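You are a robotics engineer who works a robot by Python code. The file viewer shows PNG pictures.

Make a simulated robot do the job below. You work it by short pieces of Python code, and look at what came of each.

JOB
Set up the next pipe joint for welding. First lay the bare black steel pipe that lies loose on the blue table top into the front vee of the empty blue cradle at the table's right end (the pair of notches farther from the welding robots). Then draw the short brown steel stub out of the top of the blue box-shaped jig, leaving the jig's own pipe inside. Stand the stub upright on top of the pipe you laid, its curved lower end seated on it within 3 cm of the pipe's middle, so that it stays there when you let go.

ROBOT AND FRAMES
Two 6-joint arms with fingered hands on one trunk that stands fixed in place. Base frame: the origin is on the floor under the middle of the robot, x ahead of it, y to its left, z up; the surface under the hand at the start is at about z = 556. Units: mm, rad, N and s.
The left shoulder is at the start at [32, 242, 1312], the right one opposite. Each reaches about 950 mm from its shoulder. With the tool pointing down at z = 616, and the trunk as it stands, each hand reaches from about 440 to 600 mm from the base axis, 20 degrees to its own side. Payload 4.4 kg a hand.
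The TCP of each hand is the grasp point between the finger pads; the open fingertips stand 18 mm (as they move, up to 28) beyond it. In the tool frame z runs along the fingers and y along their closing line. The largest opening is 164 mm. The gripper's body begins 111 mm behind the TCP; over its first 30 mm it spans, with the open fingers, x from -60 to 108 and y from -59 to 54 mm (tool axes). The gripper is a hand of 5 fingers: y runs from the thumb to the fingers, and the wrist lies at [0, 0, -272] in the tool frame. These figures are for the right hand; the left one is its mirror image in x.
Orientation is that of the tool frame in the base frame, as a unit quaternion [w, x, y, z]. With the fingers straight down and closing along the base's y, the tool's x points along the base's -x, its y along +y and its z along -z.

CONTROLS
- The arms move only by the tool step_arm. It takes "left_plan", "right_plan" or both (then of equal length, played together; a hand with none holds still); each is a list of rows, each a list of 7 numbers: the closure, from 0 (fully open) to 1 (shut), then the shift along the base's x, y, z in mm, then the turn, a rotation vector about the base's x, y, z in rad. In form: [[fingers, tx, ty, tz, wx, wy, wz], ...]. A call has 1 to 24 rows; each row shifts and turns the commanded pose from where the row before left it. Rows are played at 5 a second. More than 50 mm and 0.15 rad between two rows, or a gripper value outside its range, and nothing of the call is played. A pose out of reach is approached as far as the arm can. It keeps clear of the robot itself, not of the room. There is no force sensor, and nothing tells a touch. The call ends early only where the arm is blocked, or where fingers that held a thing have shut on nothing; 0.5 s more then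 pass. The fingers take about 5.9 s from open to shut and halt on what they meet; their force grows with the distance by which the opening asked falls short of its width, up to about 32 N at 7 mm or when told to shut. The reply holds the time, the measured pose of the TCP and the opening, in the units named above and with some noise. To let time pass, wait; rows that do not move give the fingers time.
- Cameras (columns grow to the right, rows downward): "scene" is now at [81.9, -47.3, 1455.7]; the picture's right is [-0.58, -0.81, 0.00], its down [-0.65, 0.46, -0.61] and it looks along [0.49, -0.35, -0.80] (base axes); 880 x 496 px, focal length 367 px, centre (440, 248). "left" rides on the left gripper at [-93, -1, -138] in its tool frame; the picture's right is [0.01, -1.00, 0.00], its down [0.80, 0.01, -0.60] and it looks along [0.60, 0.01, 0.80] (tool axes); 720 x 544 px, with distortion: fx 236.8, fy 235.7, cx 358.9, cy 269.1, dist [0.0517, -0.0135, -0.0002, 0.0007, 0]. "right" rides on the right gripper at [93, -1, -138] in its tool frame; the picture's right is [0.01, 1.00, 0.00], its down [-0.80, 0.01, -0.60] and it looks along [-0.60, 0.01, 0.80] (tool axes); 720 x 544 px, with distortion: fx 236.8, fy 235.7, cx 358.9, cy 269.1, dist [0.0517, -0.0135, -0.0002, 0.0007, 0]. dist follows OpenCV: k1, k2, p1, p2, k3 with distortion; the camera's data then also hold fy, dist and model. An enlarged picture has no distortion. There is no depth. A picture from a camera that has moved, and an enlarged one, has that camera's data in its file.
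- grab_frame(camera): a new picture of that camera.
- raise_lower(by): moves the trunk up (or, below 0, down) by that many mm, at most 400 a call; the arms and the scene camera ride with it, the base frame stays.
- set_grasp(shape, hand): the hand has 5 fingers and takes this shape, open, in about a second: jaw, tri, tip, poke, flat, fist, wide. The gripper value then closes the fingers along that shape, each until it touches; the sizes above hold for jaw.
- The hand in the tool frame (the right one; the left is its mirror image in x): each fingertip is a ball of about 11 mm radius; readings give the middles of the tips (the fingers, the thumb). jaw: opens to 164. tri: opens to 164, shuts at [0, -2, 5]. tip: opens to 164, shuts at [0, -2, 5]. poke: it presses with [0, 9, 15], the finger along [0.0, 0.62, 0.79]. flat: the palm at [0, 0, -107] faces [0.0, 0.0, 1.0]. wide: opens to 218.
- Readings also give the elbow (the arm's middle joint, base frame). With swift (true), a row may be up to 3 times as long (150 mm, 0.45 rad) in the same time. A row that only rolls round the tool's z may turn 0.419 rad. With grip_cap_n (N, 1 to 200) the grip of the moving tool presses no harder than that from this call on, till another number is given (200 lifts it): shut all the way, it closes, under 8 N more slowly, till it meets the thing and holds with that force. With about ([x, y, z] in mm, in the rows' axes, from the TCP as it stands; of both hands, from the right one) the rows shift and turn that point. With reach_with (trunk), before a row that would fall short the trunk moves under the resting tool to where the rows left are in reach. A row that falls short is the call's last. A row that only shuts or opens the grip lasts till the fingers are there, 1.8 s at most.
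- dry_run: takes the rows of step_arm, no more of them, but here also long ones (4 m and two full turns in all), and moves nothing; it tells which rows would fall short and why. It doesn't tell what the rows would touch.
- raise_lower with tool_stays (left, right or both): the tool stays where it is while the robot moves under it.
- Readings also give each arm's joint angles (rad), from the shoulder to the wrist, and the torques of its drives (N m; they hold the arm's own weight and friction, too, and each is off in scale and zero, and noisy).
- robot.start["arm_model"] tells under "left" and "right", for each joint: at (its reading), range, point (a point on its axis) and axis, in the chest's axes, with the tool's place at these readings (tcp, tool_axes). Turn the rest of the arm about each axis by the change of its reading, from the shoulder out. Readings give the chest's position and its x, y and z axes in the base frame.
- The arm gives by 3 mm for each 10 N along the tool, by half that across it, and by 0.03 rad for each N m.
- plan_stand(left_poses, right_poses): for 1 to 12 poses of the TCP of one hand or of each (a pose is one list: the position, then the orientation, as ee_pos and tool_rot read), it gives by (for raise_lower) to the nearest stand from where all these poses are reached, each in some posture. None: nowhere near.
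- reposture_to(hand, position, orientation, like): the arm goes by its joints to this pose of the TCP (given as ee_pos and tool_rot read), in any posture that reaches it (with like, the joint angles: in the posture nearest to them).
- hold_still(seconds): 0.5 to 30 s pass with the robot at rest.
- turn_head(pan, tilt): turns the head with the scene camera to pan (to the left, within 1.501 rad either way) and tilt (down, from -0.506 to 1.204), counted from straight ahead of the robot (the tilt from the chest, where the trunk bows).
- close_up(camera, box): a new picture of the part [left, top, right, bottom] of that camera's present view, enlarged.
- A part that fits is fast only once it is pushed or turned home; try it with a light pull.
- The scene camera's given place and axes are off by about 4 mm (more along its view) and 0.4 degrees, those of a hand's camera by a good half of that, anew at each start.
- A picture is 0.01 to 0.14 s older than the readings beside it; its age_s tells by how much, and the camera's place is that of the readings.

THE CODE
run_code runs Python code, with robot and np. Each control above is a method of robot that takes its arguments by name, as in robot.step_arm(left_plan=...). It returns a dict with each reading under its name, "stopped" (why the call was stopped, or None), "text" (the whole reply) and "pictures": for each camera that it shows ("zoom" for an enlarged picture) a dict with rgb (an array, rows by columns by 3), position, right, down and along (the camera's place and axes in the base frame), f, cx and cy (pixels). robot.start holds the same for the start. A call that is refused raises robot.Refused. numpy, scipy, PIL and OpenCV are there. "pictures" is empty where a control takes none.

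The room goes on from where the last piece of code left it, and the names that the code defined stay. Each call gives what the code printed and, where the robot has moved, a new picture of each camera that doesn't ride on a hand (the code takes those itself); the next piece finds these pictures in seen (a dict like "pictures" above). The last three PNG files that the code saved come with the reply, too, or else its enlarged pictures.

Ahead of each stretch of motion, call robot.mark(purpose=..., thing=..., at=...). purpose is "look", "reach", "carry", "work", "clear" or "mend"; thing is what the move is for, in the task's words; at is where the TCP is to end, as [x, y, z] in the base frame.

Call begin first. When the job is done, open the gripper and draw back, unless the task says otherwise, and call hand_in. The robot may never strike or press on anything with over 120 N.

Request:
begin()

```text
The code runs in /workdir/runs/start0.
t: 0.0
left_ee_pos: [530.8, 241.9, 850.4]
left_tool_rot: [-0.001, 0.0, 1.0, 0.001]
left_finger_gap: 164.0
left_shape: jaw
left_fingertips: [[-43.7, 93.1, 6.3], [-13.9, 93.4, 6.0], [15.0, 93.2, 6.0], [43.7, 93.0, 5.6], [-0.2, -97.0, 2.8]]
left_joint angles: [0.485, 0.166, 0.0, 1.559, 0.201, -2.007, 1.721]
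left_joint torques: [19.5, 3.71, -0.29, 9.83, -0.27, -0.04, -0.07]
left_elbow: [221.6, 285.2, 1013.5]
right_ee_pos: [395.9, -564.3, 850.0]
right_tool_rot: [-0.002, -0.001, 1.0, 0.001]
right_finger_gap: 163.9
right_shape: jaw
right_fingertips: [[43.6, 93.1, 6.7], [14.4, 92.7, 7.3], [-14.0, 92.8, 6.8], [-42.9, 92.9, 6.5], [0.0, -95.7, 4.0]]
right_joint angles: [0.04, 1.035, 0.0, 1.593, 1.033, -1.609, -1.539]
right_joint torques: [8.05, 19.54, 0.42, 4.48, 0.39, -0.12, -0.07]
right_elbow: [64.2, -544.0, 1129.4]
trunk travel left (down, up): [-561.0, 181.0]
chest position: [8.6, -4.5, 1308.5]
chest axes: [[0.9999, 0.0002, -0.0136], [-0.0002, 1.0, 0.0023], [0.0136, -0.0023, 0.9999]]
head pan, tilt: [-0.621, 0.915]
at 0 s; pictures: scene
```

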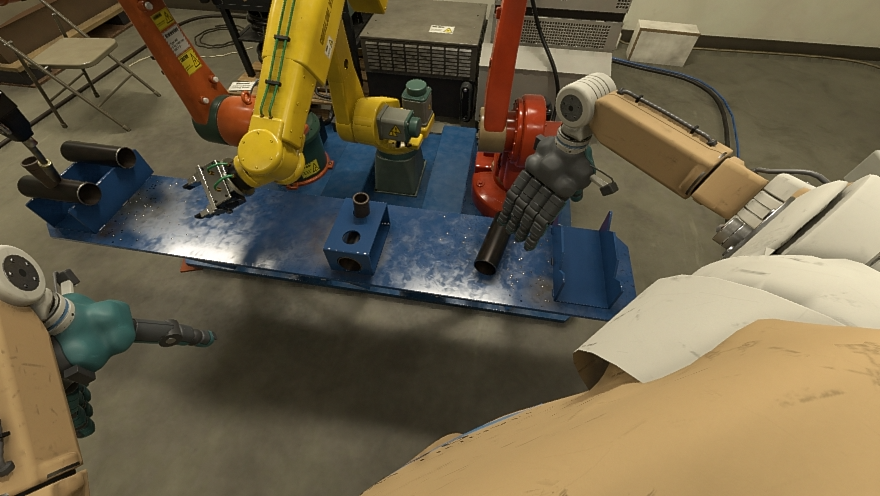

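```python
import numpy as np, json
from PIL import Image
print(robot.start.keys())
s=robot.start['pictures']['scene']
print({k:v for k,v in s.items() if k!='rgb'})
print(robot.start['arm_model'])
def save(p,name):
    Image.fromarray(np.array(p['rgb']).astype(np.uint8)).save(name)
r=robot.close_up(camera='scene',box=[440,170,660,330]); z1=r['pictures']['zoom']; save(z1,'z1.png'); print({k:v for k,v in z1.items() if k!='rgb'}, z1['rgb'].shape)
r=robot.close_up(camera='scene',box=[300,175,420,285]); z2=r['pictures']['zoom']; save(z2,'z2.png')
r=robot.grab_frame(camera='right'); print(r['text']); h0=r['pictures']['right']; save(h0,'h0.png')
```

```text
dict_keys(['stopped', 'text', 't', 'left_ee_pos', 'left_tool_rot', 'left_finger_gap', 'left_shape', 'left_fingertips', 'left_joint angles', 'left_joint torques', 'left_elbow', 'right_ee_pos', 'right_tool_rot', 'right_finger_gap', 'right_shape', 'right_fingertips', 'right_joint angles', 'right_joint torques', 'right_elbow', 'trunk travel left (down, up)', 'chest position', 'chest axes', 'head pan, tilt', 'pictures', 'arm_model'])
{'position': array([  81.9,  -47.3, 1455.7]), 'right': array([-0.5818, -0.8134,  0.0011]), 'down': array([-0.6476,  0.4624, -0.6056]), 'along': array([ 0.4921, -0.353 , -0.7957]), 'f': 367.0, 'cx': 440.0, 'cy': 248.0, 'age_s': 0.029}
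{'left': {'at': [0.48468, 0.16598, 0.0, 1.55788, 0.20019, -2.00678, 1.72177], 'range': [[-1.15192, 2.96706], [-0.40143, 2.56563], [0.0, 0.0], [0.03491, 2.51327], [-2.86234, 2.86234], [-2.00713, 2.00713], [-3.00197, 3.00197]], 'point': [[13.3, 173.4, 0.7], [23.2, 244.7, 2.9], [72.6, 258.4, -89.9], [215.3, 286.2, -292.7], [322.1, 276.2, -274.0], [519.3, 246.2, -176.7], [520.3, 246.0, -231.7]], 'axis': [[0.0015, -0.956, -0.2933], [0.8826, -0.1367, 0.4499], [0.0, 0.0, 0.0], [-0.0614, -0.9821, -0.1779], [-0.8885, 0.135, -0.4385], [-0.1505, -0.9886, 0.0007], [-0.0176, 0.0034, 0.9998]], 'slides': [False, False, False, False, False, False, False], 'tcp': [524.1, 245.3, -448.6], 'tool_axes': [[-0.9998, 0.0002, -0.0176], [0.0002, 1.0, -0.0034], [0.0176, -0.0034, -0.9998]]}, 'right': {'at': [0.03927, 1.03428, 0.0, 1.59418, 1.03393, -1.60884, -1.54025], 'range': [[-1.15192, 2.96706], [-0.40143, 2.56563], [0.0, 0.0], [0.03491, 2.51327], [-2.86234, 2.86234], [-2.00713, 2.00713], [-3.00197, 3.00197]], 'point': [[13.3, -167.4, 1.5], [14.1, -239.4, 1.7], [17.5, -330.7, -52.3], [56.2, -543.3, -176.8], [162.1, -566.5, -186.8], [383.6, -559.4, -174.7], [384.5, -559.6, -229.7]], 'axis': [[-0.0015, -0.9547, 0.2977], [-0.999, -0.0117, -0.0426], [0.0, 0.0, 0.0], [-0.0307, -0.5093, 0.86], [0.998, 0.0318, 0.0545], [0.0316, -0.9995, 0.0038], [0.0166, -0.0033, -0.9999]], 'slides': [False, False, False, False, False, False, False], 'tcp': [388.1, -560.3, -446.6], 'tool_axes': [[-0.9999, -0.0011, -0.0166], [-0.001, 1.0, -0.0033], [0.0166, -0.0033, -0.9999]]}}
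{'position': array([  81.9,  -47.3, 1455.7]), 'right': array([-0.5818, -0.8134,  0.0011]), 'down': array([-0.6476,  0.4624, -0.6056]), 'along': array([ 0.4921, -0.353 , -0.7957]), 'f': 1137.8, 'cx': 99.0, 'cy': 241.8, 'age_s': 0.029} (496, 880, 3)
taken
at 0 s; pictures: z1.png, z2.png, h0.png
```

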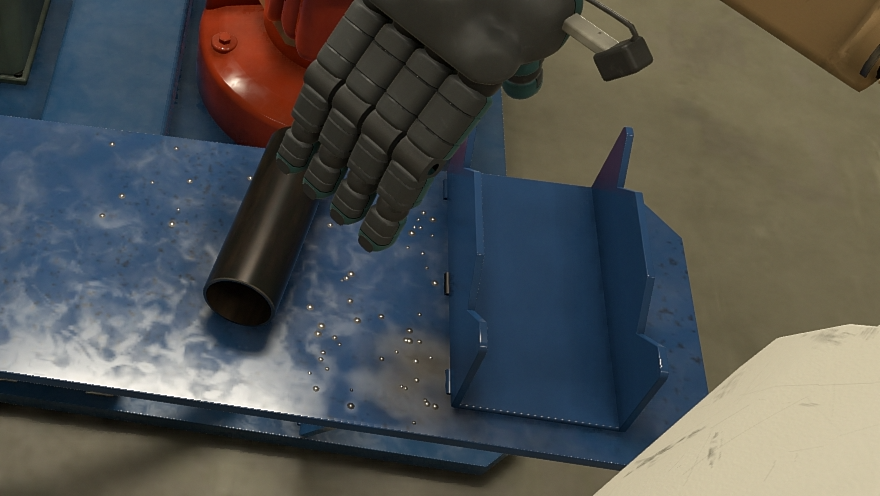

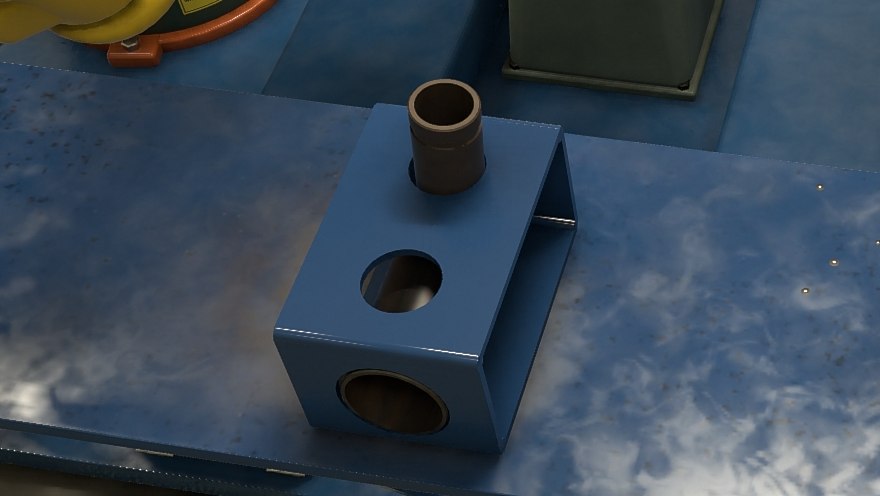

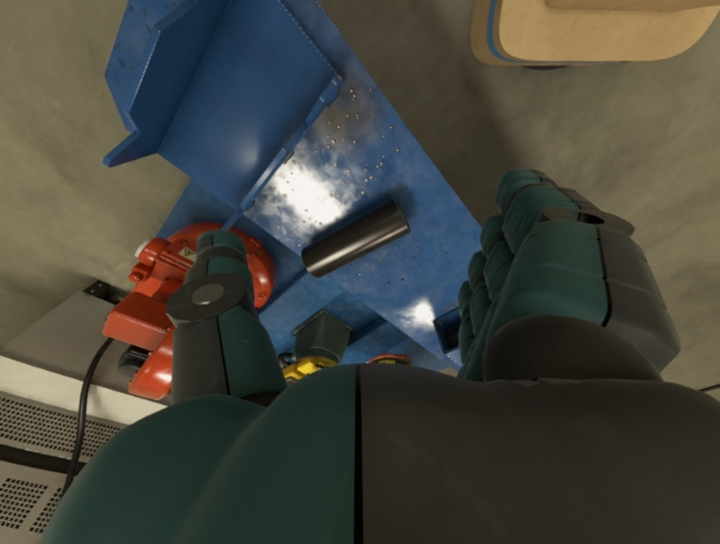

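```python
import cv2
def cam(p): return {k:v for k,v in p.items() if k!='rgb'}
print(cam(h0)); print(cam(z2))
r=robot.grab_frame(camera='left'); l0=r['pictures']['left']; save(l0,'l0.png'); print(cam(l0))
r=robot.close_up(camera='scene',box=[0,120,180,250]); z3=r['pictures']['zoom']; save(z3,'z3.png')
r=robot.close_up(camera='scene',box=[530,205,650,325]); z4=r['pictures']['zoom']; save(z4,'z4.png'); print(cam(z4))
```

```text
{'position': array([ 302.8, -565.7,  989.4]), 'right': array([-1.430e-02,  9.999e-01,  4.000e-04]), 'down': array([0.801 , 0.0112, 0.5985]), 'along': array([ 0.5985,  0.0089, -0.8011]), 'f': 236.8, 'cx': 358.9, 'cy': 269.1, 'fy': 235.7, 'dist': array([ 0.0517, -0.0135, -0.0002,  0.0007,  0.    ]), 'model': 'radial', 'age_s': 0.045}
{'position': array([  81.9,  -47.3, 1455.7]), 'right': array([-0.5818, -0.8134,  0.0011]), 'down': array([-0.6476,  0.4624, -0.6056]), 'along': array([ 0.4921, -0.353 , -0.7957]), 'f': 1655.0, 'cx': 800.7, 'cy': 329.2, 'age_s': 0.029}
{'position': array([623.3, 238.9, 987.4]), 'right': array([-1.170e-02, -9.999e-01, -3.000e-04]), 'down': array([-0.8   ,  0.0092,  0.5999]), 'along': array([-0.5998,  0.0073, -0.8001]), 'f': 236.8, 'cx': 358.9, 'cy': 269.1, 'fy': 235.7, 'dist': array([ 0.0517, -0.0135, -0.0002,  0.0007,  0.    ]), 'model': 'radial', 'age_s': 0.044}
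{'position': array([  81.9,  -47.3, 1455.7]), 'right': array([-0.5818, -0.8134,  0.0011]), 'down': array([-0.6476,  0.4624, -0.6056]), 'along': array([ 0.4921, -0.353 , -0.7957]), 'f': 1517.1, 'cx': -180.0, 'cy': 177.7, 'age_s': 0.029}
at 0 s; pictures: l0.png, z3.png, z4.png
```

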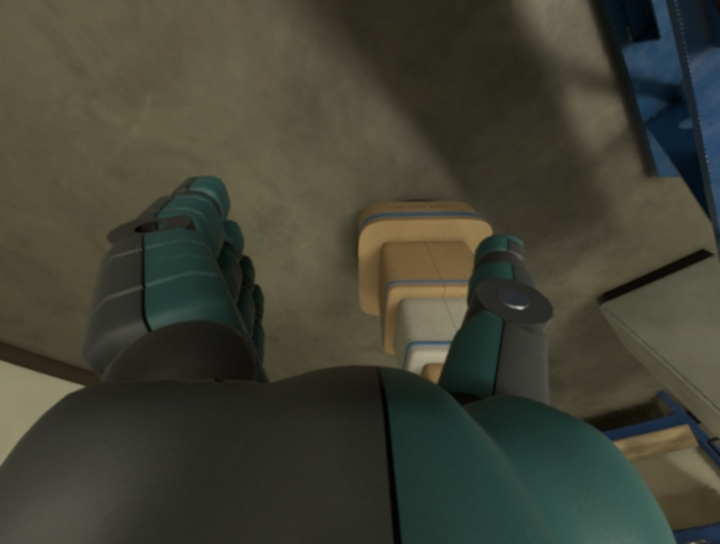

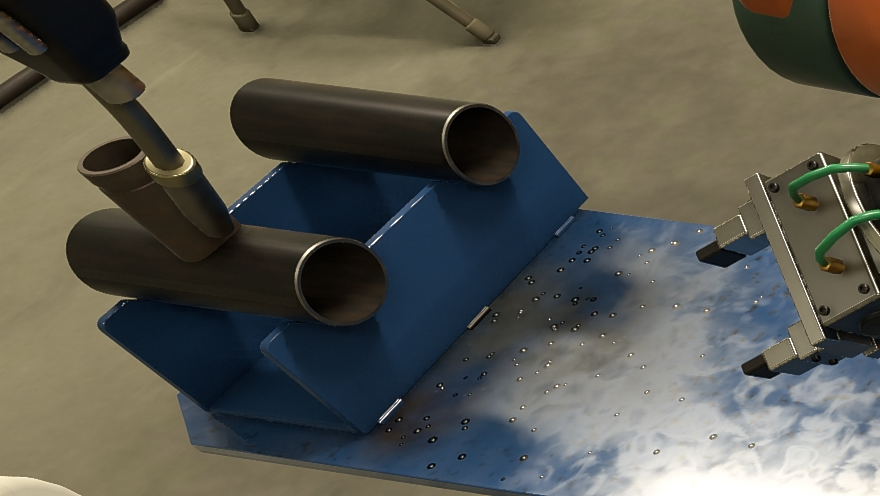

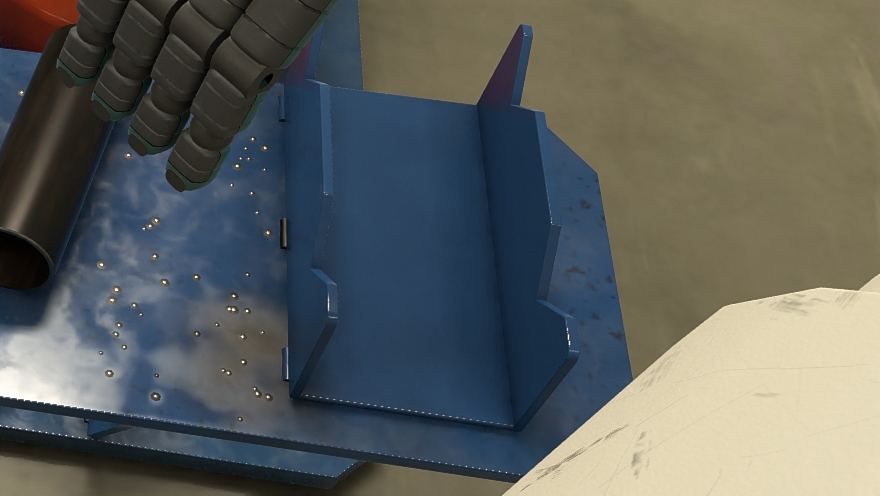

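```python
def ray(p,u,v):
    if 'dist' in p and p.get('dist') is not None:
        K=np.array([[p['f'],0,p['cx']],[0,p['fy'],p['cy']],[0,0,1]])
        x,y=cv2.undistortPoints(np.array([[[u,v]]],float),K,np.array(p['dist']))[0,0]
    else:
        x=(u-p['cx'])/p['f']; y=(v-p['cy'])/p.get('fy',p['f'])
    d=np.array(p['along'])+x*np.array(p['right'])+y*np.array(p['down'])
    return np.array(p['position'],float), d/np.linalg.norm(d)
def onz(p,u,v,z):
    o,d=ray(p,u,v); return o+d*(z-o[2])/d[2]
def proj(p,X):
    X=np.atleast_2d(np.array(X,float))-np.array(p['position'])
    c=np.stack([X@np.array(p['right']),X@np.array(p['down']),X@np.array(p['along'])],1)
    if 'dist' in p and p.get('dist') is not None:
        K=np.array([[p['f'],0,p['cx']],[0,p['fy'],p['cy']],[0,0,1]])
        return cv2.projectPoints(c,np.zeros(3),np.zeros(3),K,np.array(p['dist']))[0][:,0]
    return np.stack([p['cx']+p['f']*c[:,0]/c[:,2],p['cy']+p.get('fy',p['f'])*c[:,1]/c[:,2]],1)
def tri(*obs):
    A=np.zeros((3,3));b=np.zeros(3);rs=[ray(*o) for o in obs]
    for o,d in rs:
        M=np.eye(3)-np.outer(d,d);A+=M;b+=M@o
    X=np.linalg.solve(A,b)
    return X.round(1),[round(float(np.linalg.norm(np.cross(X-o,d))),1) for o,d in rs]
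def zoom(c,box,name):
    p=robot.close_up(camera=c,box=box)['pictures']['zoom']; save(p,name); return p
hz1=zoom('right',[90,0,360,240],'hz1.png'); print(cam(hz1),hz1['rgb'].shape)
hz2=zoom('right',[280,180,430,295],'hz2.png'); print(cam(hz2))
z5=zoom('scene',[455,200,545,290],'z5.png'); print(cam(z5))
```

```text
{'position': array([ 302.8, -565.7,  989.4]), 'right': array([-1.430e-02,  9.999e-01,  4.000e-04]), 'down': array([0.801 , 0.0112, 0.5985]), 'along': array([ 0.5985,  0.0089, -0.8011]), 'f': 559.9, 'cx': 664.1, 'cy': 612.6, 'age_s': 0.045} (546, 720, 3)
{'position': array([ 302.8, -565.7,  989.4]), 'right': array([-1.430e-02,  9.999e-01,  4.000e-04]), 'down': array([0.801 , 0.0112, 0.5985]), 'along': array([ 0.5985,  0.0089, -0.8011]), 'f': 1126.6, 'cx': 378.3, 'cy': 422.6, 'age_s': 0.045}
{'position': array([  81.9,  -47.3, 1455.7]), 'right': array([-0.5818, -0.8134,  0.0011]), 'down': array([-0.6476,  0.4624, -0.6056]), 'along': array([ 0.4921, -0.353 , -0.7957]), 'f': 2022.8, 'cx': 109.3, 'cy': 264.5, 'age_s': 0.029}
at 0 s; pictures: hz1.png, hz2.png, z5.png
```

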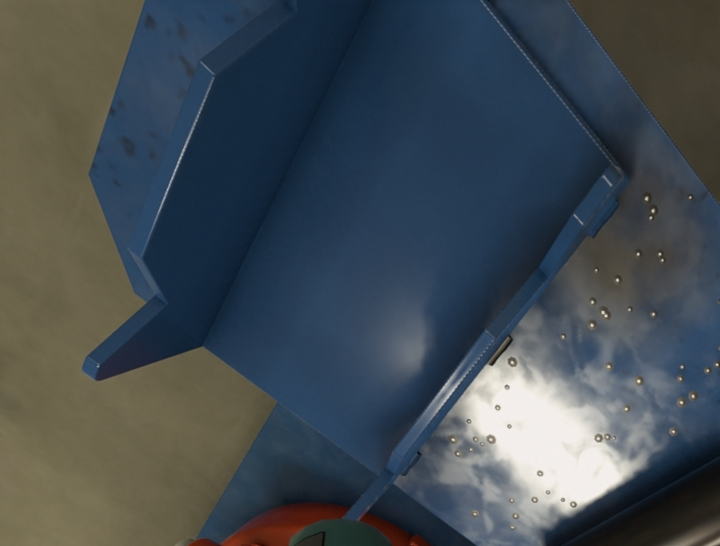

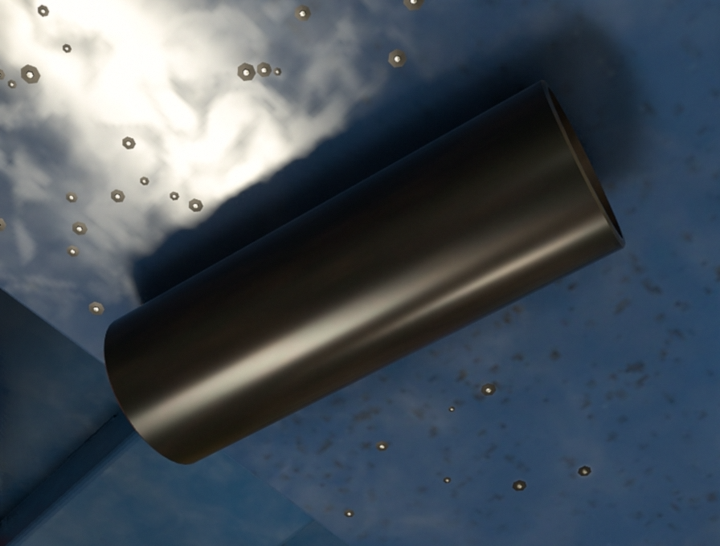

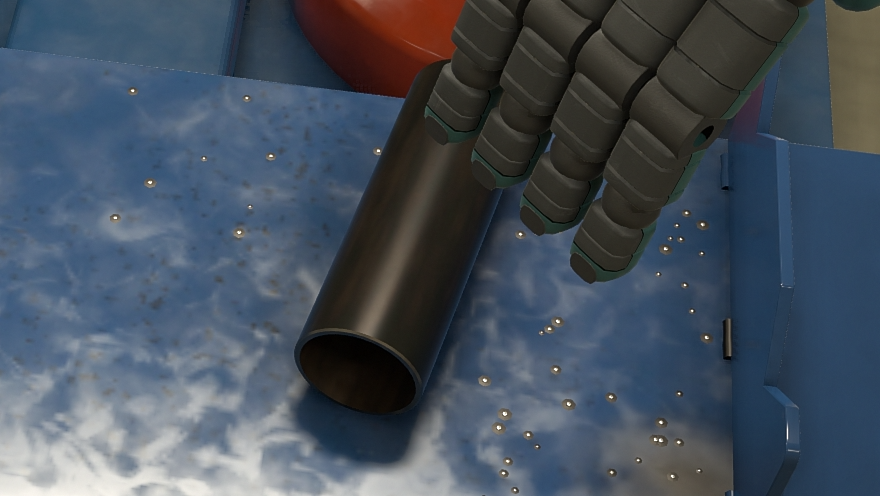

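```python
for a,b in [((239,232),(488,389)),((250,207),(452,409)),((271,156),(382,446)),((150,183),(519,486)),((115,217),(584,471)),((204,158),(447,480)),((247,98),(349,513)),((557,321),(246,72)),((549,329),(264,70)),((485,380),(397,59))]:
    print(tri((z5,*a),(hz2,*b)))
print('cradle')
for n,a,b in [('inner back corner R',(477,104),(204,345)),('R tip',(526,27),(92,370)),('R front-vee back top',(556,225),(208,68)),('R front vee bottom',(541,300),(292,5)),('L front vee bottom',(316,267),(543,272)),('L fv back top',(328,195),(490,334)),('L front base',(293,397),(622,178)),('L front peak',(333,284),(580,218)),('L front peak2',(333,318),(607,180)),('table corner',(598,173),(90,174))]:
    print(n,tri((z4,*a),(hz1,*b)))
z6=zoom('scene',[545,245,625,310],'z6.png'); print(cam(z6))
z7=zoom('scene',[335,185,390,225],'z7.png'); print(cam(z7))
```

```text
(array([ 602.6, -511.5,  568.2]), [4.1, 4.1])
(array([ 613.5, -527.4,  568.4]), [3.7, 3.7])
(array([ 635.6, -559.8,  568.9]), [3.9, 3.9])
(array([ 660.7, -492.2,  567.4]), [3.9, 3.9])
(array([ 651.4, -461.4,  567.5]), [4.5, 4.5])
(array([ 657. , -527.8,  568.2]), [4.1, 4.1])
(array([ 679. , -575.9,  568.3]), [4.1, 4.1])
(array([ 454.2, -612.8,  572.1]), [3.0, 3.0])
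(array([ 453.4, -606.1,  571.5]), [2.7, 2.7])
(array([ 448.7, -556.1,  571.1]), [2.8, 2.8])
cradle
inner back corner R (array([ 382.4, -852.3,  608.5]), [0.1, 0.1])
R tip (array([ 373.3, -838.2,  706.7]), [1.1, 1.1])
R front-vee back top (array([ 264.2, -752.3,  673. ]), [0.1, 0.1])
R front vee bottom (array([ 239.9, -726.7,  639.4]), [0.1, 0.1])
L front vee bottom (array([ 339. , -629.2,  639.5]), [2.1, 2.1])
L fv back top (array([ 363.7, -654.2,  671.1]), [1.8, 1.8])
L front base (array([ 297.5, -589.5,  570.5]), [2.3, 2.3])
L front peak (array([ 313.6, -603.4,  674.5]), [1.6, 1.6])
L front peak2 (array([ 299.2, -591.2,  665.6]), [1.4, 1.4])
table corner (array([ 297.7, -895.4,  582.4]), [1.1, 1.1])
{'position': array([  81.9,  -47.3, 1455.7]), 'right': array([-0.5818, -0.8134,  0.0011]), 'down': array([-0.6476,  0.4624, -0.6056]), 'along': array([ 0.4921, -0.353 , -0.7957]), 'f': 2800.8, 'cx': -666.5, 'cy': 22.9, 'age_s': 0.029}
{'position': array([  81.9,  -47.3, 1455.7]), 'right': array([-0.5818, -0.8134,  0.0011]), 'down': array([-0.6476,  0.4624, -0.6056]), 'along': array([ 0.4921, -0.353 , -0.7957]), 'f': 4551.2, 'cx': 1401.0, 'cy': 781.2, 'age_s': 0.029}
at 0 s; pictures: z6.png, z7.png
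```

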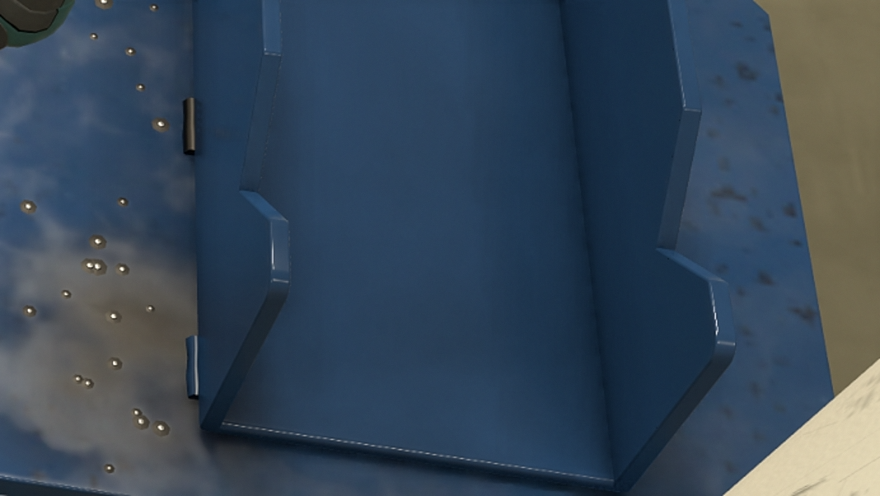

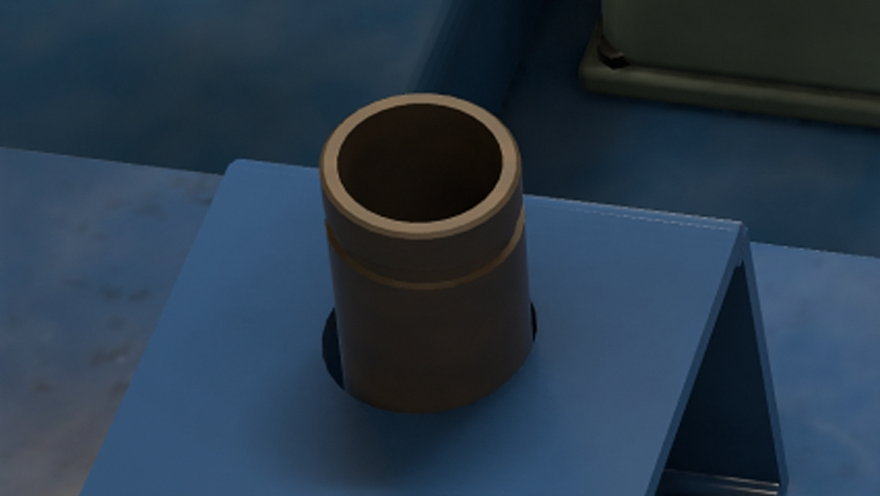

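```python
from scipy.spatial.transform import Rotation as Rot
from scipy.optimize import least_squares
pairs=[((239,232),(488,389)),((250,207),(452,409)),((271,156),(382,446)),((150,183),(519,486)),((115,217),(584,471)),((204,158),(447,480)),((247,98),(349,513)),((557,321),(246,72)),((549,329),(264,70)),((485,380),(397,59))]
for a,b in pairs:
    print(onz(z5,*a,557).round(1),onz(hz2,*b,557).round(1))
print('front edge',[onz(s,*q,556).round(0) for q in [(49,236),(300,273),(600,319)]])
print('front edge z1',[onz(z1,*q,556).round(0) for q in [(0,371),(620,463)]])
print('back edge z1',[onz(z1,*q,556).round(0) for q in [(0,116),(262,148)]])
print('jig base',[onz(z2,*q,556).round(0) for q in [(312,427),(502,453),(577,226)]])
hz3=zoom('right',[310,70,420,200],'hz3.png'); print(cam(hz3))
z8=zoom('scene',[505,230,565,310],'z8.png'); print(cam(z8))
hz4=zoom('right',[400,280,490,370],'hz4.png'); print(cam(hz4))
```

```text
[ 613.9 -519.1  557. ] [ 605.5 -509.8  557. ]
[ 624.6 -535.3  557. ] [ 617.3 -526.   557. ]
[ 647.6 -568.8  557. ] [ 640.  -558.9  557. ]
[ 672.1 -499.4  557. ] [ 664.4 -490.   557. ]
[ 663.4 -468.4  557. ] [ 654.3 -458.6  557. ]
[ 669.  -536.1  557. ] [ 661.  -526.2  557. ]
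[ 691.4 -585.3  557. ] [ 683.6 -575.   557. ]
[ 463.8 -622.7  557. ] [ 456.5 -614.7  557. ]
[ 462.4 -615.4  557. ] [ 455.6 -607.7  557. ]
[ 457.7 -564.5  557. ] [ 450.6 -556.2  557. ]
front edge [array([1394.,  530.,  556.]), array([802., -59., 556.]), array([ 193., -657.,  556.])]
front edge z1 [array([ 570., -286.,  556.]), array([ 180., -674.,  556.])]
back edge z1 [array([ 840., -459.,  556.]), array([ 640., -660.,  556.])]
jig base [array([ 759., -140.,  556.]), array([ 669., -231.,  556.]), array([ 807., -370.,  556.])]
{'position': array([ 302.8, -565.7,  989.4]), 'right': array([-1.430e-02,  9.999e-01,  4.000e-04]), 'down': array([0.801 , 0.0112, 0.5985]), 'along': array([ 0.5985,  0.0089, -0.8011]), 'f': 1031.0, 'cx': 333.9, 'cy': 846.1, 'age_s': 0.045}
{'position': array([  81.9,  -47.3, 1455.7]), 'right': array([-0.5818, -0.8134,  0.0011]), 'down': array([-0.6476,  0.4624, -0.6056]), 'along': array([ 0.4921, -0.353 , -0.7957]), 'f': 2275.6, 'cx': -149.0, 'cy': 111.6, 'age_s': 0.029}
{'position': array([ 302.8, -565.7,  989.4]), 'right': array([-1.430e-02,  9.999e-01,  4.000e-04]), 'down': array([0.801 , 0.0112, 0.5985]), 'along': array([ 0.5985,  0.0089, -0.8011]), 'f': 1445.9, 'cx': -158.2, 'cy': -66.1, 'age_s': 0.045}
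at 0 s; pictures: hz3.png, z8.png, hz4.png
```

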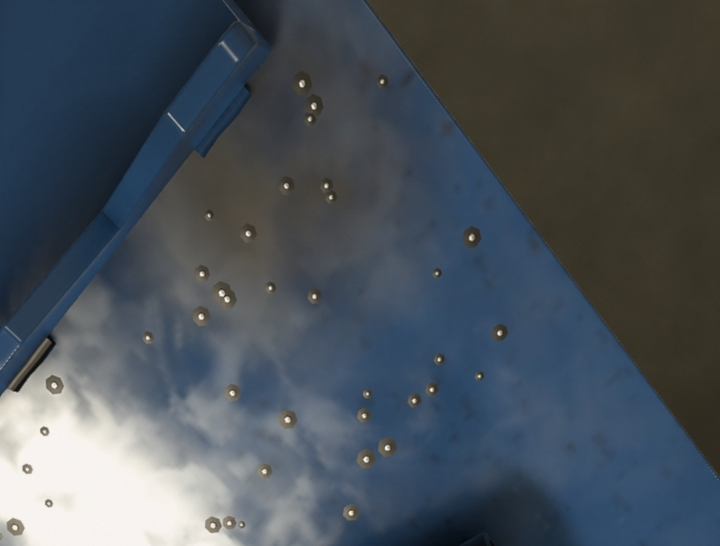

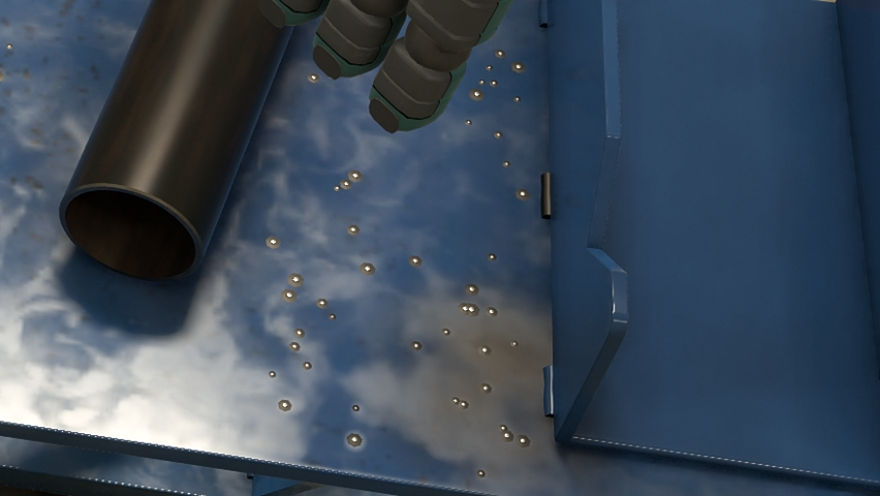

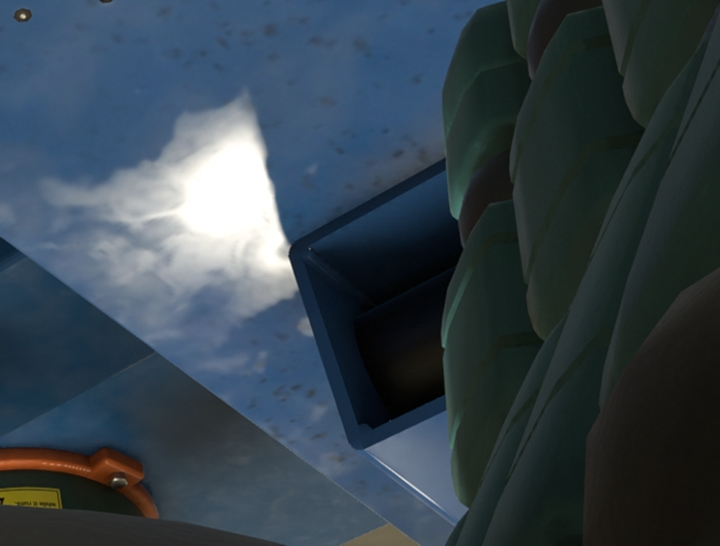

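```python
OBS=[]  # (landmark, camname, shot, pic, u, v)
def ob(l,c,shot,p,uv,sig=1.5): OBS.append((l,c,shot,cam(p),uv[0],uv[1],sig))
for i,(a,b) in enumerate(pairs):
    ob(f'b{i}','scene','s0',z5,a); ob(f'b{i}','right','h0',hz2,b)
pairs2=[((524,441),(302,83)),((508,436),(314,105)),((481,473),(383,81)),((354,440),(472,237)),((285,405),(500,332)),((486,388),(286,185)),((485,350),(248,233)),((416,345),(314,296)),((472,289),(201,316)),((492,257),(148,338)),((522,194),(55,385)),((415,261),(233,392)),((368,269),(288,419)),((353,230),(265,470)),((296,280),(366,459)),((289,295),(387,447)),((272,374),(480,376))]
for i,(a,b) in enumerate(pairs2):
    ob(f'b{i+20}','scene','s0',z8,a); ob(f'b{i+20}','right','h0',hz3,b)
ob('b40','scene','s0',z8,(477,94)); ob('b40','right','h0',hz1,(491,440))
ob('b41','scene','s0',z8,(518,67)); ob('b41','right','h0',hz1,(453,440))
ob('cRtop_in','scene','s0',z6,(684,108),3); ob('cRtop_in','right','h0',hz1,(215,74))
ob('cRtop_out','scene','s0',z6,(701,110),3); ob('cRtop_out','right','h0',hz1,(201,62))
ob('cLtop_in','scene','s0',z6,(281,55),3); ob('cLtop_in','right','h0',hz3,(5,327),2)
ob('cLtop_out','scene','s0',z6,(265,53),3); ob('cLtop_out','right','h0',hz3,(21,342),2)
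ob('cLbot_in','scene','s0',z6,(257,192),3); ob('cLbot_in','right','h0',hz3,(104,211),2)
ob('cLbot_out','scene','s0',z6,(240,190),3); ob('cLbot_out','right','h0',hz3,(120,227),2)
ob('jigBRbase','scene','s0',z2,(577,226),3); ob('jigBRbase','right','h0',hz4,(288,248),4)
ob('jigBRtop','scene','s0',z2,(563,126),3); ob('jigBRtop','right','h0',hz4,(353,453),4)
def corr(p,d):
    q=dict(p); Rm=np.stack([p['right'],p['down'],p['along']],1)
    U,_,Vt=np.linalg.svd(Rm); Rm=U@Vt
    q['position']=np.array(p['position'])+Rm@d[:3]
    R2=Rm@Rot.from_rotvec(d[3:]).as_matrix()
    q['right'],q['down'],q['along']=R2.T
    return q
def ba(zsig=2.0,verbose=True):
    global CAL,SHOT,LM,ZT
    names=sorted({o[0] for o in OBS}); shots=sorted({o[2] for o in OBS})
    X0=[]
    for n in names:
        oo=[(o[3],o[4],o[5]) for o in OBS if o[0]==n]
        X0.append(onz(*oo[0],557) if n[0]=='b' else tri(*oo)[0])
    ns=len(shots)
    x0=np.concatenate([np.zeros(12+6*ns),[556],np.ravel(X0)])
    sg=np.array([3,3,5,.006,.006,.006,1.8,1.8,3,.0035,.0035,.0035])
    ss=np.tile([.4,.4,.4,.002,.002,.002],ns)
    # precompute normalised obs
    P=[];Rs=[];xy=[];w=[];ci=[];si=[];li=[]
    for l,c,sh,p,u,v,sig in OBS:
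        o,d=ray(p,u,v); Rm=np.stack([p['right'],p['down'],p['along']],1); dc=np.linalg.solve(Rm,d)
        U,_,Vt=np.linalg.svd(Rm)
        P.append(o);Rs.append(U@Vt);xy.append(dc[:2]/dc[2]);w.append(p['f']/sig);ci.append(0 if c=='scene' else 1);si.append(shots.index(sh));li.append(names.index(l))
    P,Rs,xy,w,ci,si,li=map(np.array,(P,Rs,xy,w,ci,si,li))
    isb=np.array([n[0]=='b' for n in names])
    def res(x):
        C=x[:12].reshape(2,6);S=x[12:12+6*ns].reshape(ns,6);zt=x[12+6*ns];X=x[13+6*ns:].reshape(-1,3)
        D=C[ci]+S[si]
        c=np.einsum('nji,nj->ni',Rs,X[li]-P)-D[:,:3]
        c=Rot.from_rotvec(D[:,3:]).inv().apply(c)
        e=(c[:,:2]/c[:,2:]-xy)*w[:,None]
        return np.concatenate([e.ravel(),x[:12]/sg,x[12:12+6*ns]/ss,[(zt-556)/zsig],(X[isb,2]-zt-0.7)/0.3])
    sol=least_squares(res,x0,x_scale='jac',loss='soft_l1',f_scale=2)
    x=sol.x
    CAL={'scene':x[:6],'right':x[6:12]};SHOT={sh:x[12+6*i:18+6*i] for i,sh in enumerate(shots)};ZT=x[12+6*ns]
    LM=dict(zip(names,x[13+6*ns:].reshape(-1,3)))
    e=res(x)[:2*len(OBS)].reshape(-1,2)
    if verbose:
        print('cost',sol.cost,'zt',ZT);print({k:v.round(4) for k,v in CAL.items()})
        print('bad',[(o[0],o[2],ee.round(1)) for o,ee in zip(OBS,e) if np.abs(ee).max()>2.5])
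        for n in names:
            if n[0]!='b': print(n,LM[n].round(1))
def cp(p,c,shot=None): return corr(p,CAL[c]+(SHOT[shot] if shot in SHOT else 0))
np.set_printoptions(suppress=True,precision=4,linewidth=160)
ba(20); ba(1.5)
```

```text
cost 2.9907594249887595 zt 562.3873664052694
{'scene': array([ 0.3181,  1.0865, -0.1854, -0.0047, -0.    , -0.0034]), 'right': array([-0.0981,  0.3606,  0.1802, -0.0012, -0.0005,  0.0015])}
bad []
cLbot_in [ 337.1 -634.   627.5]
cLbot_out [ 341.2 -629.6  627.6]
cLtop_in [ 362.9 -659.8  661.1]
cLtop_out [ 366.8 -655.8  661.1]
cRtop_in [ 265.2 -756.3  662.3]
cRtop_out [ 261.5 -761.   661.5]
jigBRbase [ 793.4 -362.6  562.7]
jigBRtop [ 791.7 -363.4  665.4]
cost 3.8218715433429002 zt 556.587316205724
{'scene': array([-0.5957,  1.5645, -2.8671, -0.0053, -0.0012, -0.0031]), 'right': array([-0.5646, -0.1514,  2.6229, -0.0011, -0.0007,  0.0012])}
bad []
cLbot_in [ 338.5 -635.2  622.3]
cLbot_out [ 342.6 -630.8  622.4]
cLtop_in [ 364.4 -661.1  656.2]
cLtop_out [ 368.4 -657.2  656.2]
cRtop_in [ 265.9 -758.6  657.3]
cRtop_out [ 262.2 -763.3  656.5]
jigBRbase [ 798.4 -361.6  556.8]
jigBRtop [ 796.5 -362.4  660.6]
at 0 s; pictures: none, as the robot has not moved
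```

```python
ba(3,False); print(ZT)
from PIL import ImageDraw
def unit(v): v=np.array(v,float); return v/np.linalg.norm(v)
def circ(c,ax,r,n=90):
    ax=unit(ax); a=unit(np.cross(ax,[0,0,1]) if abs(ax[2])<.9 else np.cross(ax,[1,0,0])); b=np.cross(ax,a)
    t=np.linspace(0,2*np.pi,n); return np.array(c)+r*(np.outer(np.cos(t),a)+np.outer(np.sin(t),b))
def sil(p,uv,c,ax,r):
    o,d=ray(p,*uv); n=unit(np.cross(d,ax)); return abs((c-o)@n)-r
def rim(p,uv,c,ax,r):
    o,d=ray(p,*uv); Q=circ(c,ax,r,1440)-o
    return np.linalg.norm(np.cross(Q,d),axis=1).min()
def overlay(p,pc,curves,name,col=(255,0,0)):
    im=Image.fromarray(np.array(p['rgb']).astype(np.uint8)); D=ImageDraw.Draw(im)
    for cv in curves:
        for u,v in proj(pc,cv): D.point((u,v),fill=col)
    im.save(name)
Z5=cp(z5,'scene','s0');HZ2=cp(hz2,'right','h0')
def pres(x):
    cx,cy,th,r,L=x; c=np.array([cx,cy,ZT+r]); ax=np.array([np.cos(th),np.sin(th),0]); n=c-ax*L/2; f=c+ax*L/2
    e=[sil(HZ2,q,c,ax,r) for q in [(541,81),(120,317),(624,246),(195,462)]]
    e+=[sil(Z5,q,c,ax,r) for q in [(300,337),(405,98),(423,392),(498,200)]]
    e+=[rim(Z5,q,n,ax,r) for q in [(295,355),(335,328),(378,415),(422,385)]]
    e+=[rim(HZ2,q,n,ax,r) for q in [(543,80),(625,243)]]
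    e+=[rim(HZ2,q,f,ax,r) for q in [(104,350),(130,422),(183,464)]]
    e+=[rim(Z5,q,f,ax,r) for q in [(445,60)]]
    return np.array(e)
sol=least_squares(pres,[550,-570,-1.0,30,200],diff_step=1e-3); print(sol.x,np.degrees(sol.x[2]),sol.fun.round(1))
cx,cy,th,PR,PL=sol.x; PC=np.array([cx,cy,ZT+PR]); PAX=np.array([np.cos(th),np.sin(th),0])
cs=[circ(PC+k*PAX*PL/2,PAX,PR,200) for k in (-1,1)]
overlay(z5,Z5,cs,'o1.png'); overlay(hz2,HZ2,cs,'o2.png')
Z2=cp(z2,'scene','s0');Z7=cp(z7,'scene','s0')
zj=LM['jigBRtop'][2]; print(zj)
print('jig top',[onz(Z2,*q,zj).round(1) for q in [(274,331),(481,360),(563,126),(375,103)]])
print('jig base',[onz(Z2,*q,ZT).round(1) for q in [(312,427),(502,453),(577,226)]])
def fitc(p,pts,z):
    Q=np.array([onz(p,*q,z)[:2] for q in pts]); A=np.c_[2*Q,np.ones(len(Q))]; k=np.linalg.lstsq(A,(Q**2).sum(1),rcond=None)[0]
    r=np.sqrt(k[2]+k[0]**2+k[1]**2); return k[:2].round(1),round(r,2),(np.linalg.norm(Q-k[:2],axis=1)-r).round(1)
print('hole',fitc(Z7,[(322,345),(333,307),(345,392),(420,412),(500,388),(537,325),(530,297)],zj))
print('hole2',fitc(Z2,[(360,284),(402,249),(442,277),(398,312)],zj))
for z in (710,720,730,740): print(z,fitc(Z7,[(320,167),(420,93),(521,165),(420,240)],z),fitc(Z7,[(337,163),(420,103),(503,162),(420,222)],z))
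for n in LM:
    if n[0]=='c': print(n,LM[n].round(1))
```

```text
557.929666990192
[ 531.0125 -572.0595   -1.0141   34.5343  200.1227] -58.10261586551509 [-0.6  0.1 -0.1  0.2 -0.2  0.1 -0.1  0.   0.6  0.5  0.2  0.1  0.1  0.5  0.1  0.3  0.2  0.4]
661.6957806020059
jig top [array([ 747.8, -134.4,  661.7]), array([ 657.2, -225.3,  661.7]), array([ 794.5, -362.2,  661.7]), array([ 885.4, -270.2,  661.7])]
jig base [array([ 748.5, -133.2,  557.9]), array([ 659.6, -224.1,  557.9]), array([ 797. , -361.7,  557.9])]
hole (array([ 806.6, -282.7]), np.float64(25.23), array([-0.1,  0.1,  0.2, -0.4,  0.3, -0. , -0. ]))
hole2 (array([ 739.1, -214.7]), np.float64(24.9), array([ 0., -0.,  0., -0.]))
710 (array([ 809.6, -291.1]), np.float64(23.23), array([-0.3,  0.3, -0.3,  0.3])) (array([ 810.7, -291.6]), np.float64(19.02), array([-0.1,  0.1, -0.1,  0.1]))
720 (array([ 799.8, -287.8]), np.float64(22.92), array([-0.3,  0.3, -0.3,  0.3])) (array([ 800.9, -288.3]), np.float64(18.76), array([-0.1,  0.1, -0.1,  0.1]))
730 (array([ 790.1, -284.6]), np.float64(22.61), array([-0.3,  0.3, -0.3,  0.3])) (array([ 791.1, -285. ]), np.float64(18.51), array([-0.1,  0.1, -0.1,  0.1]))
740 (array([ 780.3, -281.3]), np.float64(22.3), array([-0.3,  0.3, -0.3,  0.3])) (array([ 781.3, -281.7]), np.float64(18.25), array([-0.1,  0.1, -0.1,  0.1]))
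cLbot_in [ 338.1 -634.9  623.5]
cLbot_out [ 342.2 -630.5  623.6]
cLtop_in [ 364.1 -660.8  657.4]
cLtop_out [ 368.  -656.8  657.4]
cRtop_in [ 265.8 -758.1  658.5]
cRtop_out [ 262.  -762.8  657.7]
at 0 s; pictures: o1.png, o2.png
```

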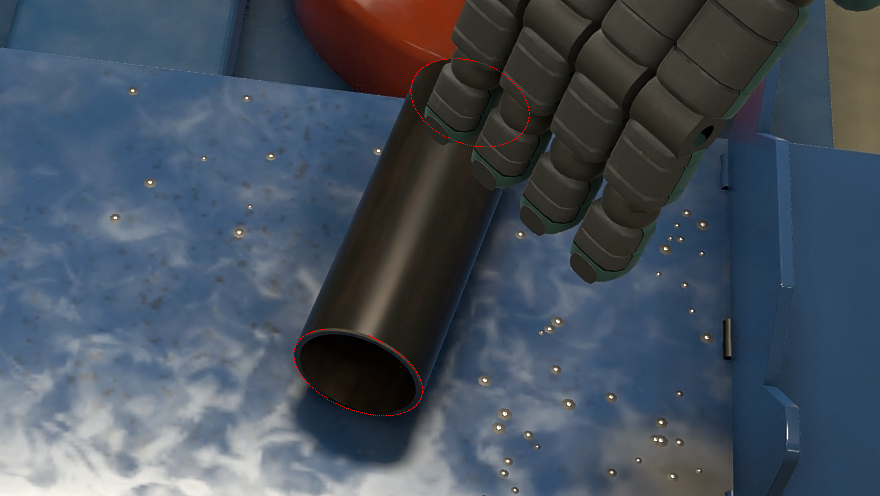

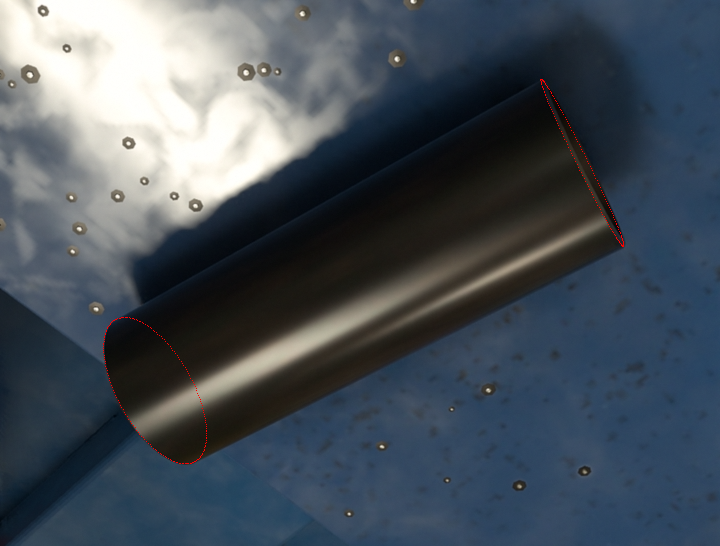

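```python
R0=Rot.from_quat([0,1,0,0])
def Rz(d): return Rot.from_euler('z',d,degrees=True)
def q_of(R): x,y,z,w=R.as_quat(); return [float(w),float(x),float(y),float(z)]
def R_of(q): return Rot.from_quat([q[1],q[2],q[3],q[0]])
def pose(p,R): return [float(v) for v in p]+q_of(R)
P1=[pose([531,-572,597],Rz(-58)*R0),pose([531,-572,740],Rz(-58)*R0)]
P2=[pose([289,-683,675],Rz(-135)*R0),pose([289,-683,830],Rz(-135)*R0)]
P3=[pose([805,-287,705],Rz(-45)*R0),pose([805,-287,790],Rz(-45)*R0)]
for n,P in [('1',P1),('2',P2),('12',P1+P2),('3',P3),('all',P1+P2+P3)]:
    try:
        r=robot.plan_stand(right_poses=P); print(n,r['text'])
    except Exception as e: print(n,e)
```

```text
1 by: -400.0
2 by: -100.0
12 by: None
3 by: None
all by: None
at 0 s; pictures: scene
```

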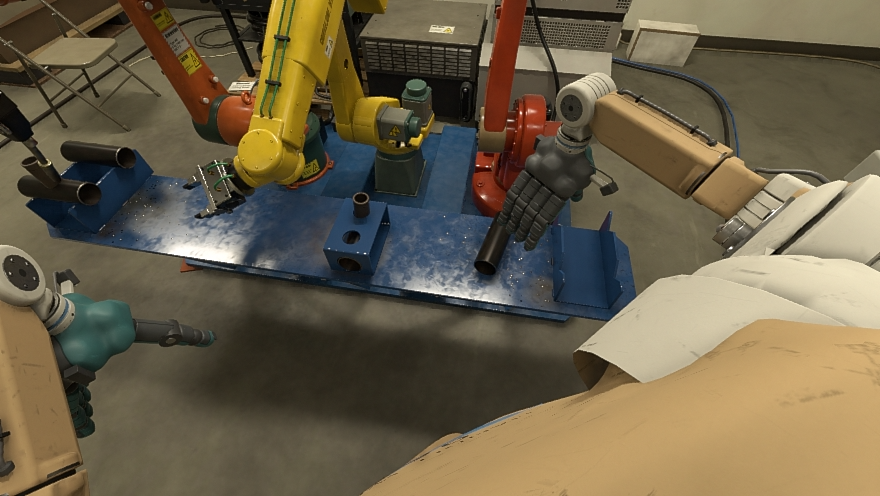

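```python
AM=robot.start['arm_model']['right']
at=np.array(AM['at']);rng=np.array(AM['range']);pts=np.array(AM['point']);axs=np.array(AM['axis'])
def rodr(a,t):
    K=np.array([[0,-a[2],a[1]],[a[2],0,-a[0]],[-a[1],a[0],0]]); return np.eye(3)+np.sin(t)*K+(1-np.cos(t))*K@K
def fk(q,cpos,cax,full=False):
    R=np.eye(3);t=np.zeros(3);J=[]
    for i in range(7):
        J.append(R@pts[i]+t)
        if i==2: continue
        Ri=rodr(unit(axs[i]),q[i]-at[i]); t=t+R@(pts[i]-Ri@pts[i]); R=R@Ri
    C=np.array(cax).T
    p=C@(R@np.array(AM['tcp'])+t)+cpos; Rt=C@R@np.array(AM['tool_axes']).T
    if full: return p,Rt,np.array(J)@C.T+cpos
    return p,Rt
st=robot.start; CP0=np.array(st['chest position']); CA0=np.array(st['chest axes']); Q0=np.array(st['right_joint angles'])
print(fk(Q0,CP0,CA0,True))
idx=[0,1,3,4,5,6]
def ik(p,R,cpos,cax,q0):
    Rm=R.as_matrix()
    def f(x):
        q=np.zeros(7);q[idx]=x;pp,RR=fk(q,cpos,cax)
        return np.r_[pp-p,300*Rot.from_matrix(RR@Rm.T).as_rotvec()]
    s=least_squares(f,np.clip(q0[idx],rng[idx,0]+1e-3,rng[idx,1]-1e-3),bounds=(rng[idx,0],rng[idx,1]),max_nfev=60)
    q=np.zeros(7);q[idx]=s.x;return q,float(np.linalg.norm(s.fun))
def Rt(yaw,tx=0,ty=0): # lean about own tool axes
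    return Rz(yaw)*R0*Rot.from_euler('y',ty,degrees=True)*Rot.from_euler('x',tx,degrees=True)
print(Rt(-45,0,-30).apply([0,0,1]), Rt(-135,-20,0).apply([0,0,1]))
for dz in (-100,-200,-300,-400):
    c=CP0+[0,0,dz]; print(dz)
    for n,p,R in [('pipe',[531,-572,597],Rt(-58)),('pipe up',[531,-572,720],Rt(-58)),('cr',[289,-683,675],Rt(-135)),('cr up',[289,-683,800],Rt(-135))]+[(f'stub{a}',[805,-287,705],Rt(-20,0,-a)) for a in (20,30,45,60,75)]:
        q,e=ik(np.array(p),R,c,CA0,Q0); print('  ',n,q.round(2),round(e,1))
for a in (10,20,30,45,60,75,90):
    print(a,[robot.plan_stand(right_poses=[pose([805,-287,705],Rt(y,0,-a))])['text'] for y in (-45,-20,0,20,45)])
```

```text
(array([ 390.88  , -564.5298,  855.6699]), array([[-1.    ,  0.0009,  0.003 ],
       [ 0.0008,  1.    , -0.0026],
       [-0.003 , -0.0026, -1.    ]]), array([[  21.9526, -171.9008, 1309.434 ],
       [  22.7851, -243.9009, 1309.4579],
       [  25.5246, -335.1144, 1255.2744],
       [  62.6999, -547.5031, 1129.9501],
       [ 168.4402, -570.7536, 1118.4846],
       [ 390.086 , -563.8124, 1127.6052],
       [ 390.2363, -563.9755, 1072.5982]]))
[ 0.3536 -0.3536 -0.866 ] [ 0.2418 -0.2418 -0.9397]
-100
   pipe [ 0.77  0.62  0.    0.18  0.58 -1.11 -1.09] 3.8
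   pipe up [ 0.54  0.75  0.    0.92  0.68 -1.59 -0.83] 0.0
   cr [-0.18  1.11  0.    1.3   1.18 -1.28  0.48] 0.0
   cr up [-0.39  1.53  0.    1.51  1.58 -1.19  0.6 ] 0.0
   stub20 [ 1.12  0.21  0.    0.18  0.13 -0.89 -1.15] 35.0
   stub30 [ 1.09  0.18  0.    0.18 -0.01 -0.75 -1.05] 10.8
   stub45 [ 0.82  0.12  0.    0.6  -0.31 -0.71 -0.86] 0.0
   stub60 [ 0.7   0.07  0.    0.65 -0.81 -0.5  -0.45] 0.0
   stub75 [ 0.83  0.05  0.    0.18 -2.02 -0.53  0.79] 0.5
-200
   pipe [ 0.55  0.73  0.    0.85  0.65 -1.53 -0.86] 0.0
   pipe up [ 0.56  0.87  0.    1.12  0.78 -1.79 -0.74] 0.0
   cr [-0.33  1.43  0.    1.48  1.47 -1.23  0.59] 0.0
   cr up [-0.6   1.93  0.    1.47  2.06 -1.08  0.47] 22.2
   stub20 [ 1.26  0.25  0.    0.18  0.15 -1.07 -1.18] 9.6
   stub30 [ 0.99  0.22  0.    0.68  0.02 -1.17 -1.09] 0.0
   stub45 [ 0.77  0.15  0.    1.   -0.2  -1.04 -1.01] 0.0
   stub60 [ 0.62  0.09  0.    1.09 -0.49 -0.78 -0.85] 0.0
   stub75 [ 0.55  0.04  0.    1.01 -1.04 -0.52 -0.38] 0.0
-300
   pipe [ 0.55  0.84  0.    1.09  0.76 -1.75 -0.75] 0.0
   pipe up [ 0.65  0.97  0.    1.2   0.87 -1.97 -0.68] 0.0
   cr [-0.66  1.93  0.    1.5   2.06 -0.99  0.48] 12.4
   cr up [-0.33  1.93  0.    1.33  2.02 -1.45  0.45] 47.2
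   stub20 [ 1.29  0.3   0.    0.41  0.17 -1.36 -1.18] 0.0
   stub30 [ 1.04  0.26  0.    0.88  0.06 -1.42 -1.11] 0.0
   stub45 [ 0.83  0.19  0.    1.18 -0.13 -1.28 -1.06] 0.0
   stub60 [ 0.67  0.12  0.    1.31 -0.36 -1.03 -0.99] 0.0
   stub75 [ 0.56  0.06  0.    1.31 -0.69 -0.72 -0.78] 0.0
-400
   pipe [ 0.63  0.95  0.    1.19  0.85 -1.93 -0.69] 0.0
   pipe up [ 0.69  1.12  0.    1.29  1.05 -2.01 -0.61] 30.4
   cr [-0.4   1.93  0.    1.36  2.04 -1.36  0.45] 43.1
   cr up [-0.03  1.93  0.    1.21  1.93 -1.77  0.44] 49.5
   stub20 [ 1.39  0.34  0.    0.47  0.19 -1.53 -1.19] 0.0
   stub30 [ 1.16  0.31  0.    0.93  0.1  -1.59 -1.13] 0.0
   stub45 [ 0.95  0.25  0.    1.26 -0.07 -1.48 -1.1 ] 0.0
   stub60 [ 0.78  0.17  0.    1.44 -0.28 -1.25 -1.07] 0.0
   stub75 [ 0.64  0.1   0.    1.48 -0.52 -0.94 -0.97] 0.0
10 ['by: None', 'by: None', 'by: None', 'by: None', 'by: None']
20 ['by: None', 'by: -400.0', 'by: -400.0', 'by: -400.0', 'by: None']
30 ['by: -400.0', 'by: -400.0', 'by: -500.0', 'by: -500.0', 'by: -500.0']
45 ['by: -500.0', 'by: -400.0', 'by: -400.0', 'by: -400.0', 'by: -500.0']
60 ['by: -500.0', 'by: -300.0', 'by: -300.0', 'by: -400.0', 'by: -500.0']
75 ['by: -500.0', 'by: -300.0', 'by: -300.0', 'by: -400.0', 'by: -500.0']
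90 ['by: -500.0', 'by: -400.0', 'by: -400.0', 'by: -400.0', 'by: -500.0']
at 0 s; pictures: scene
```

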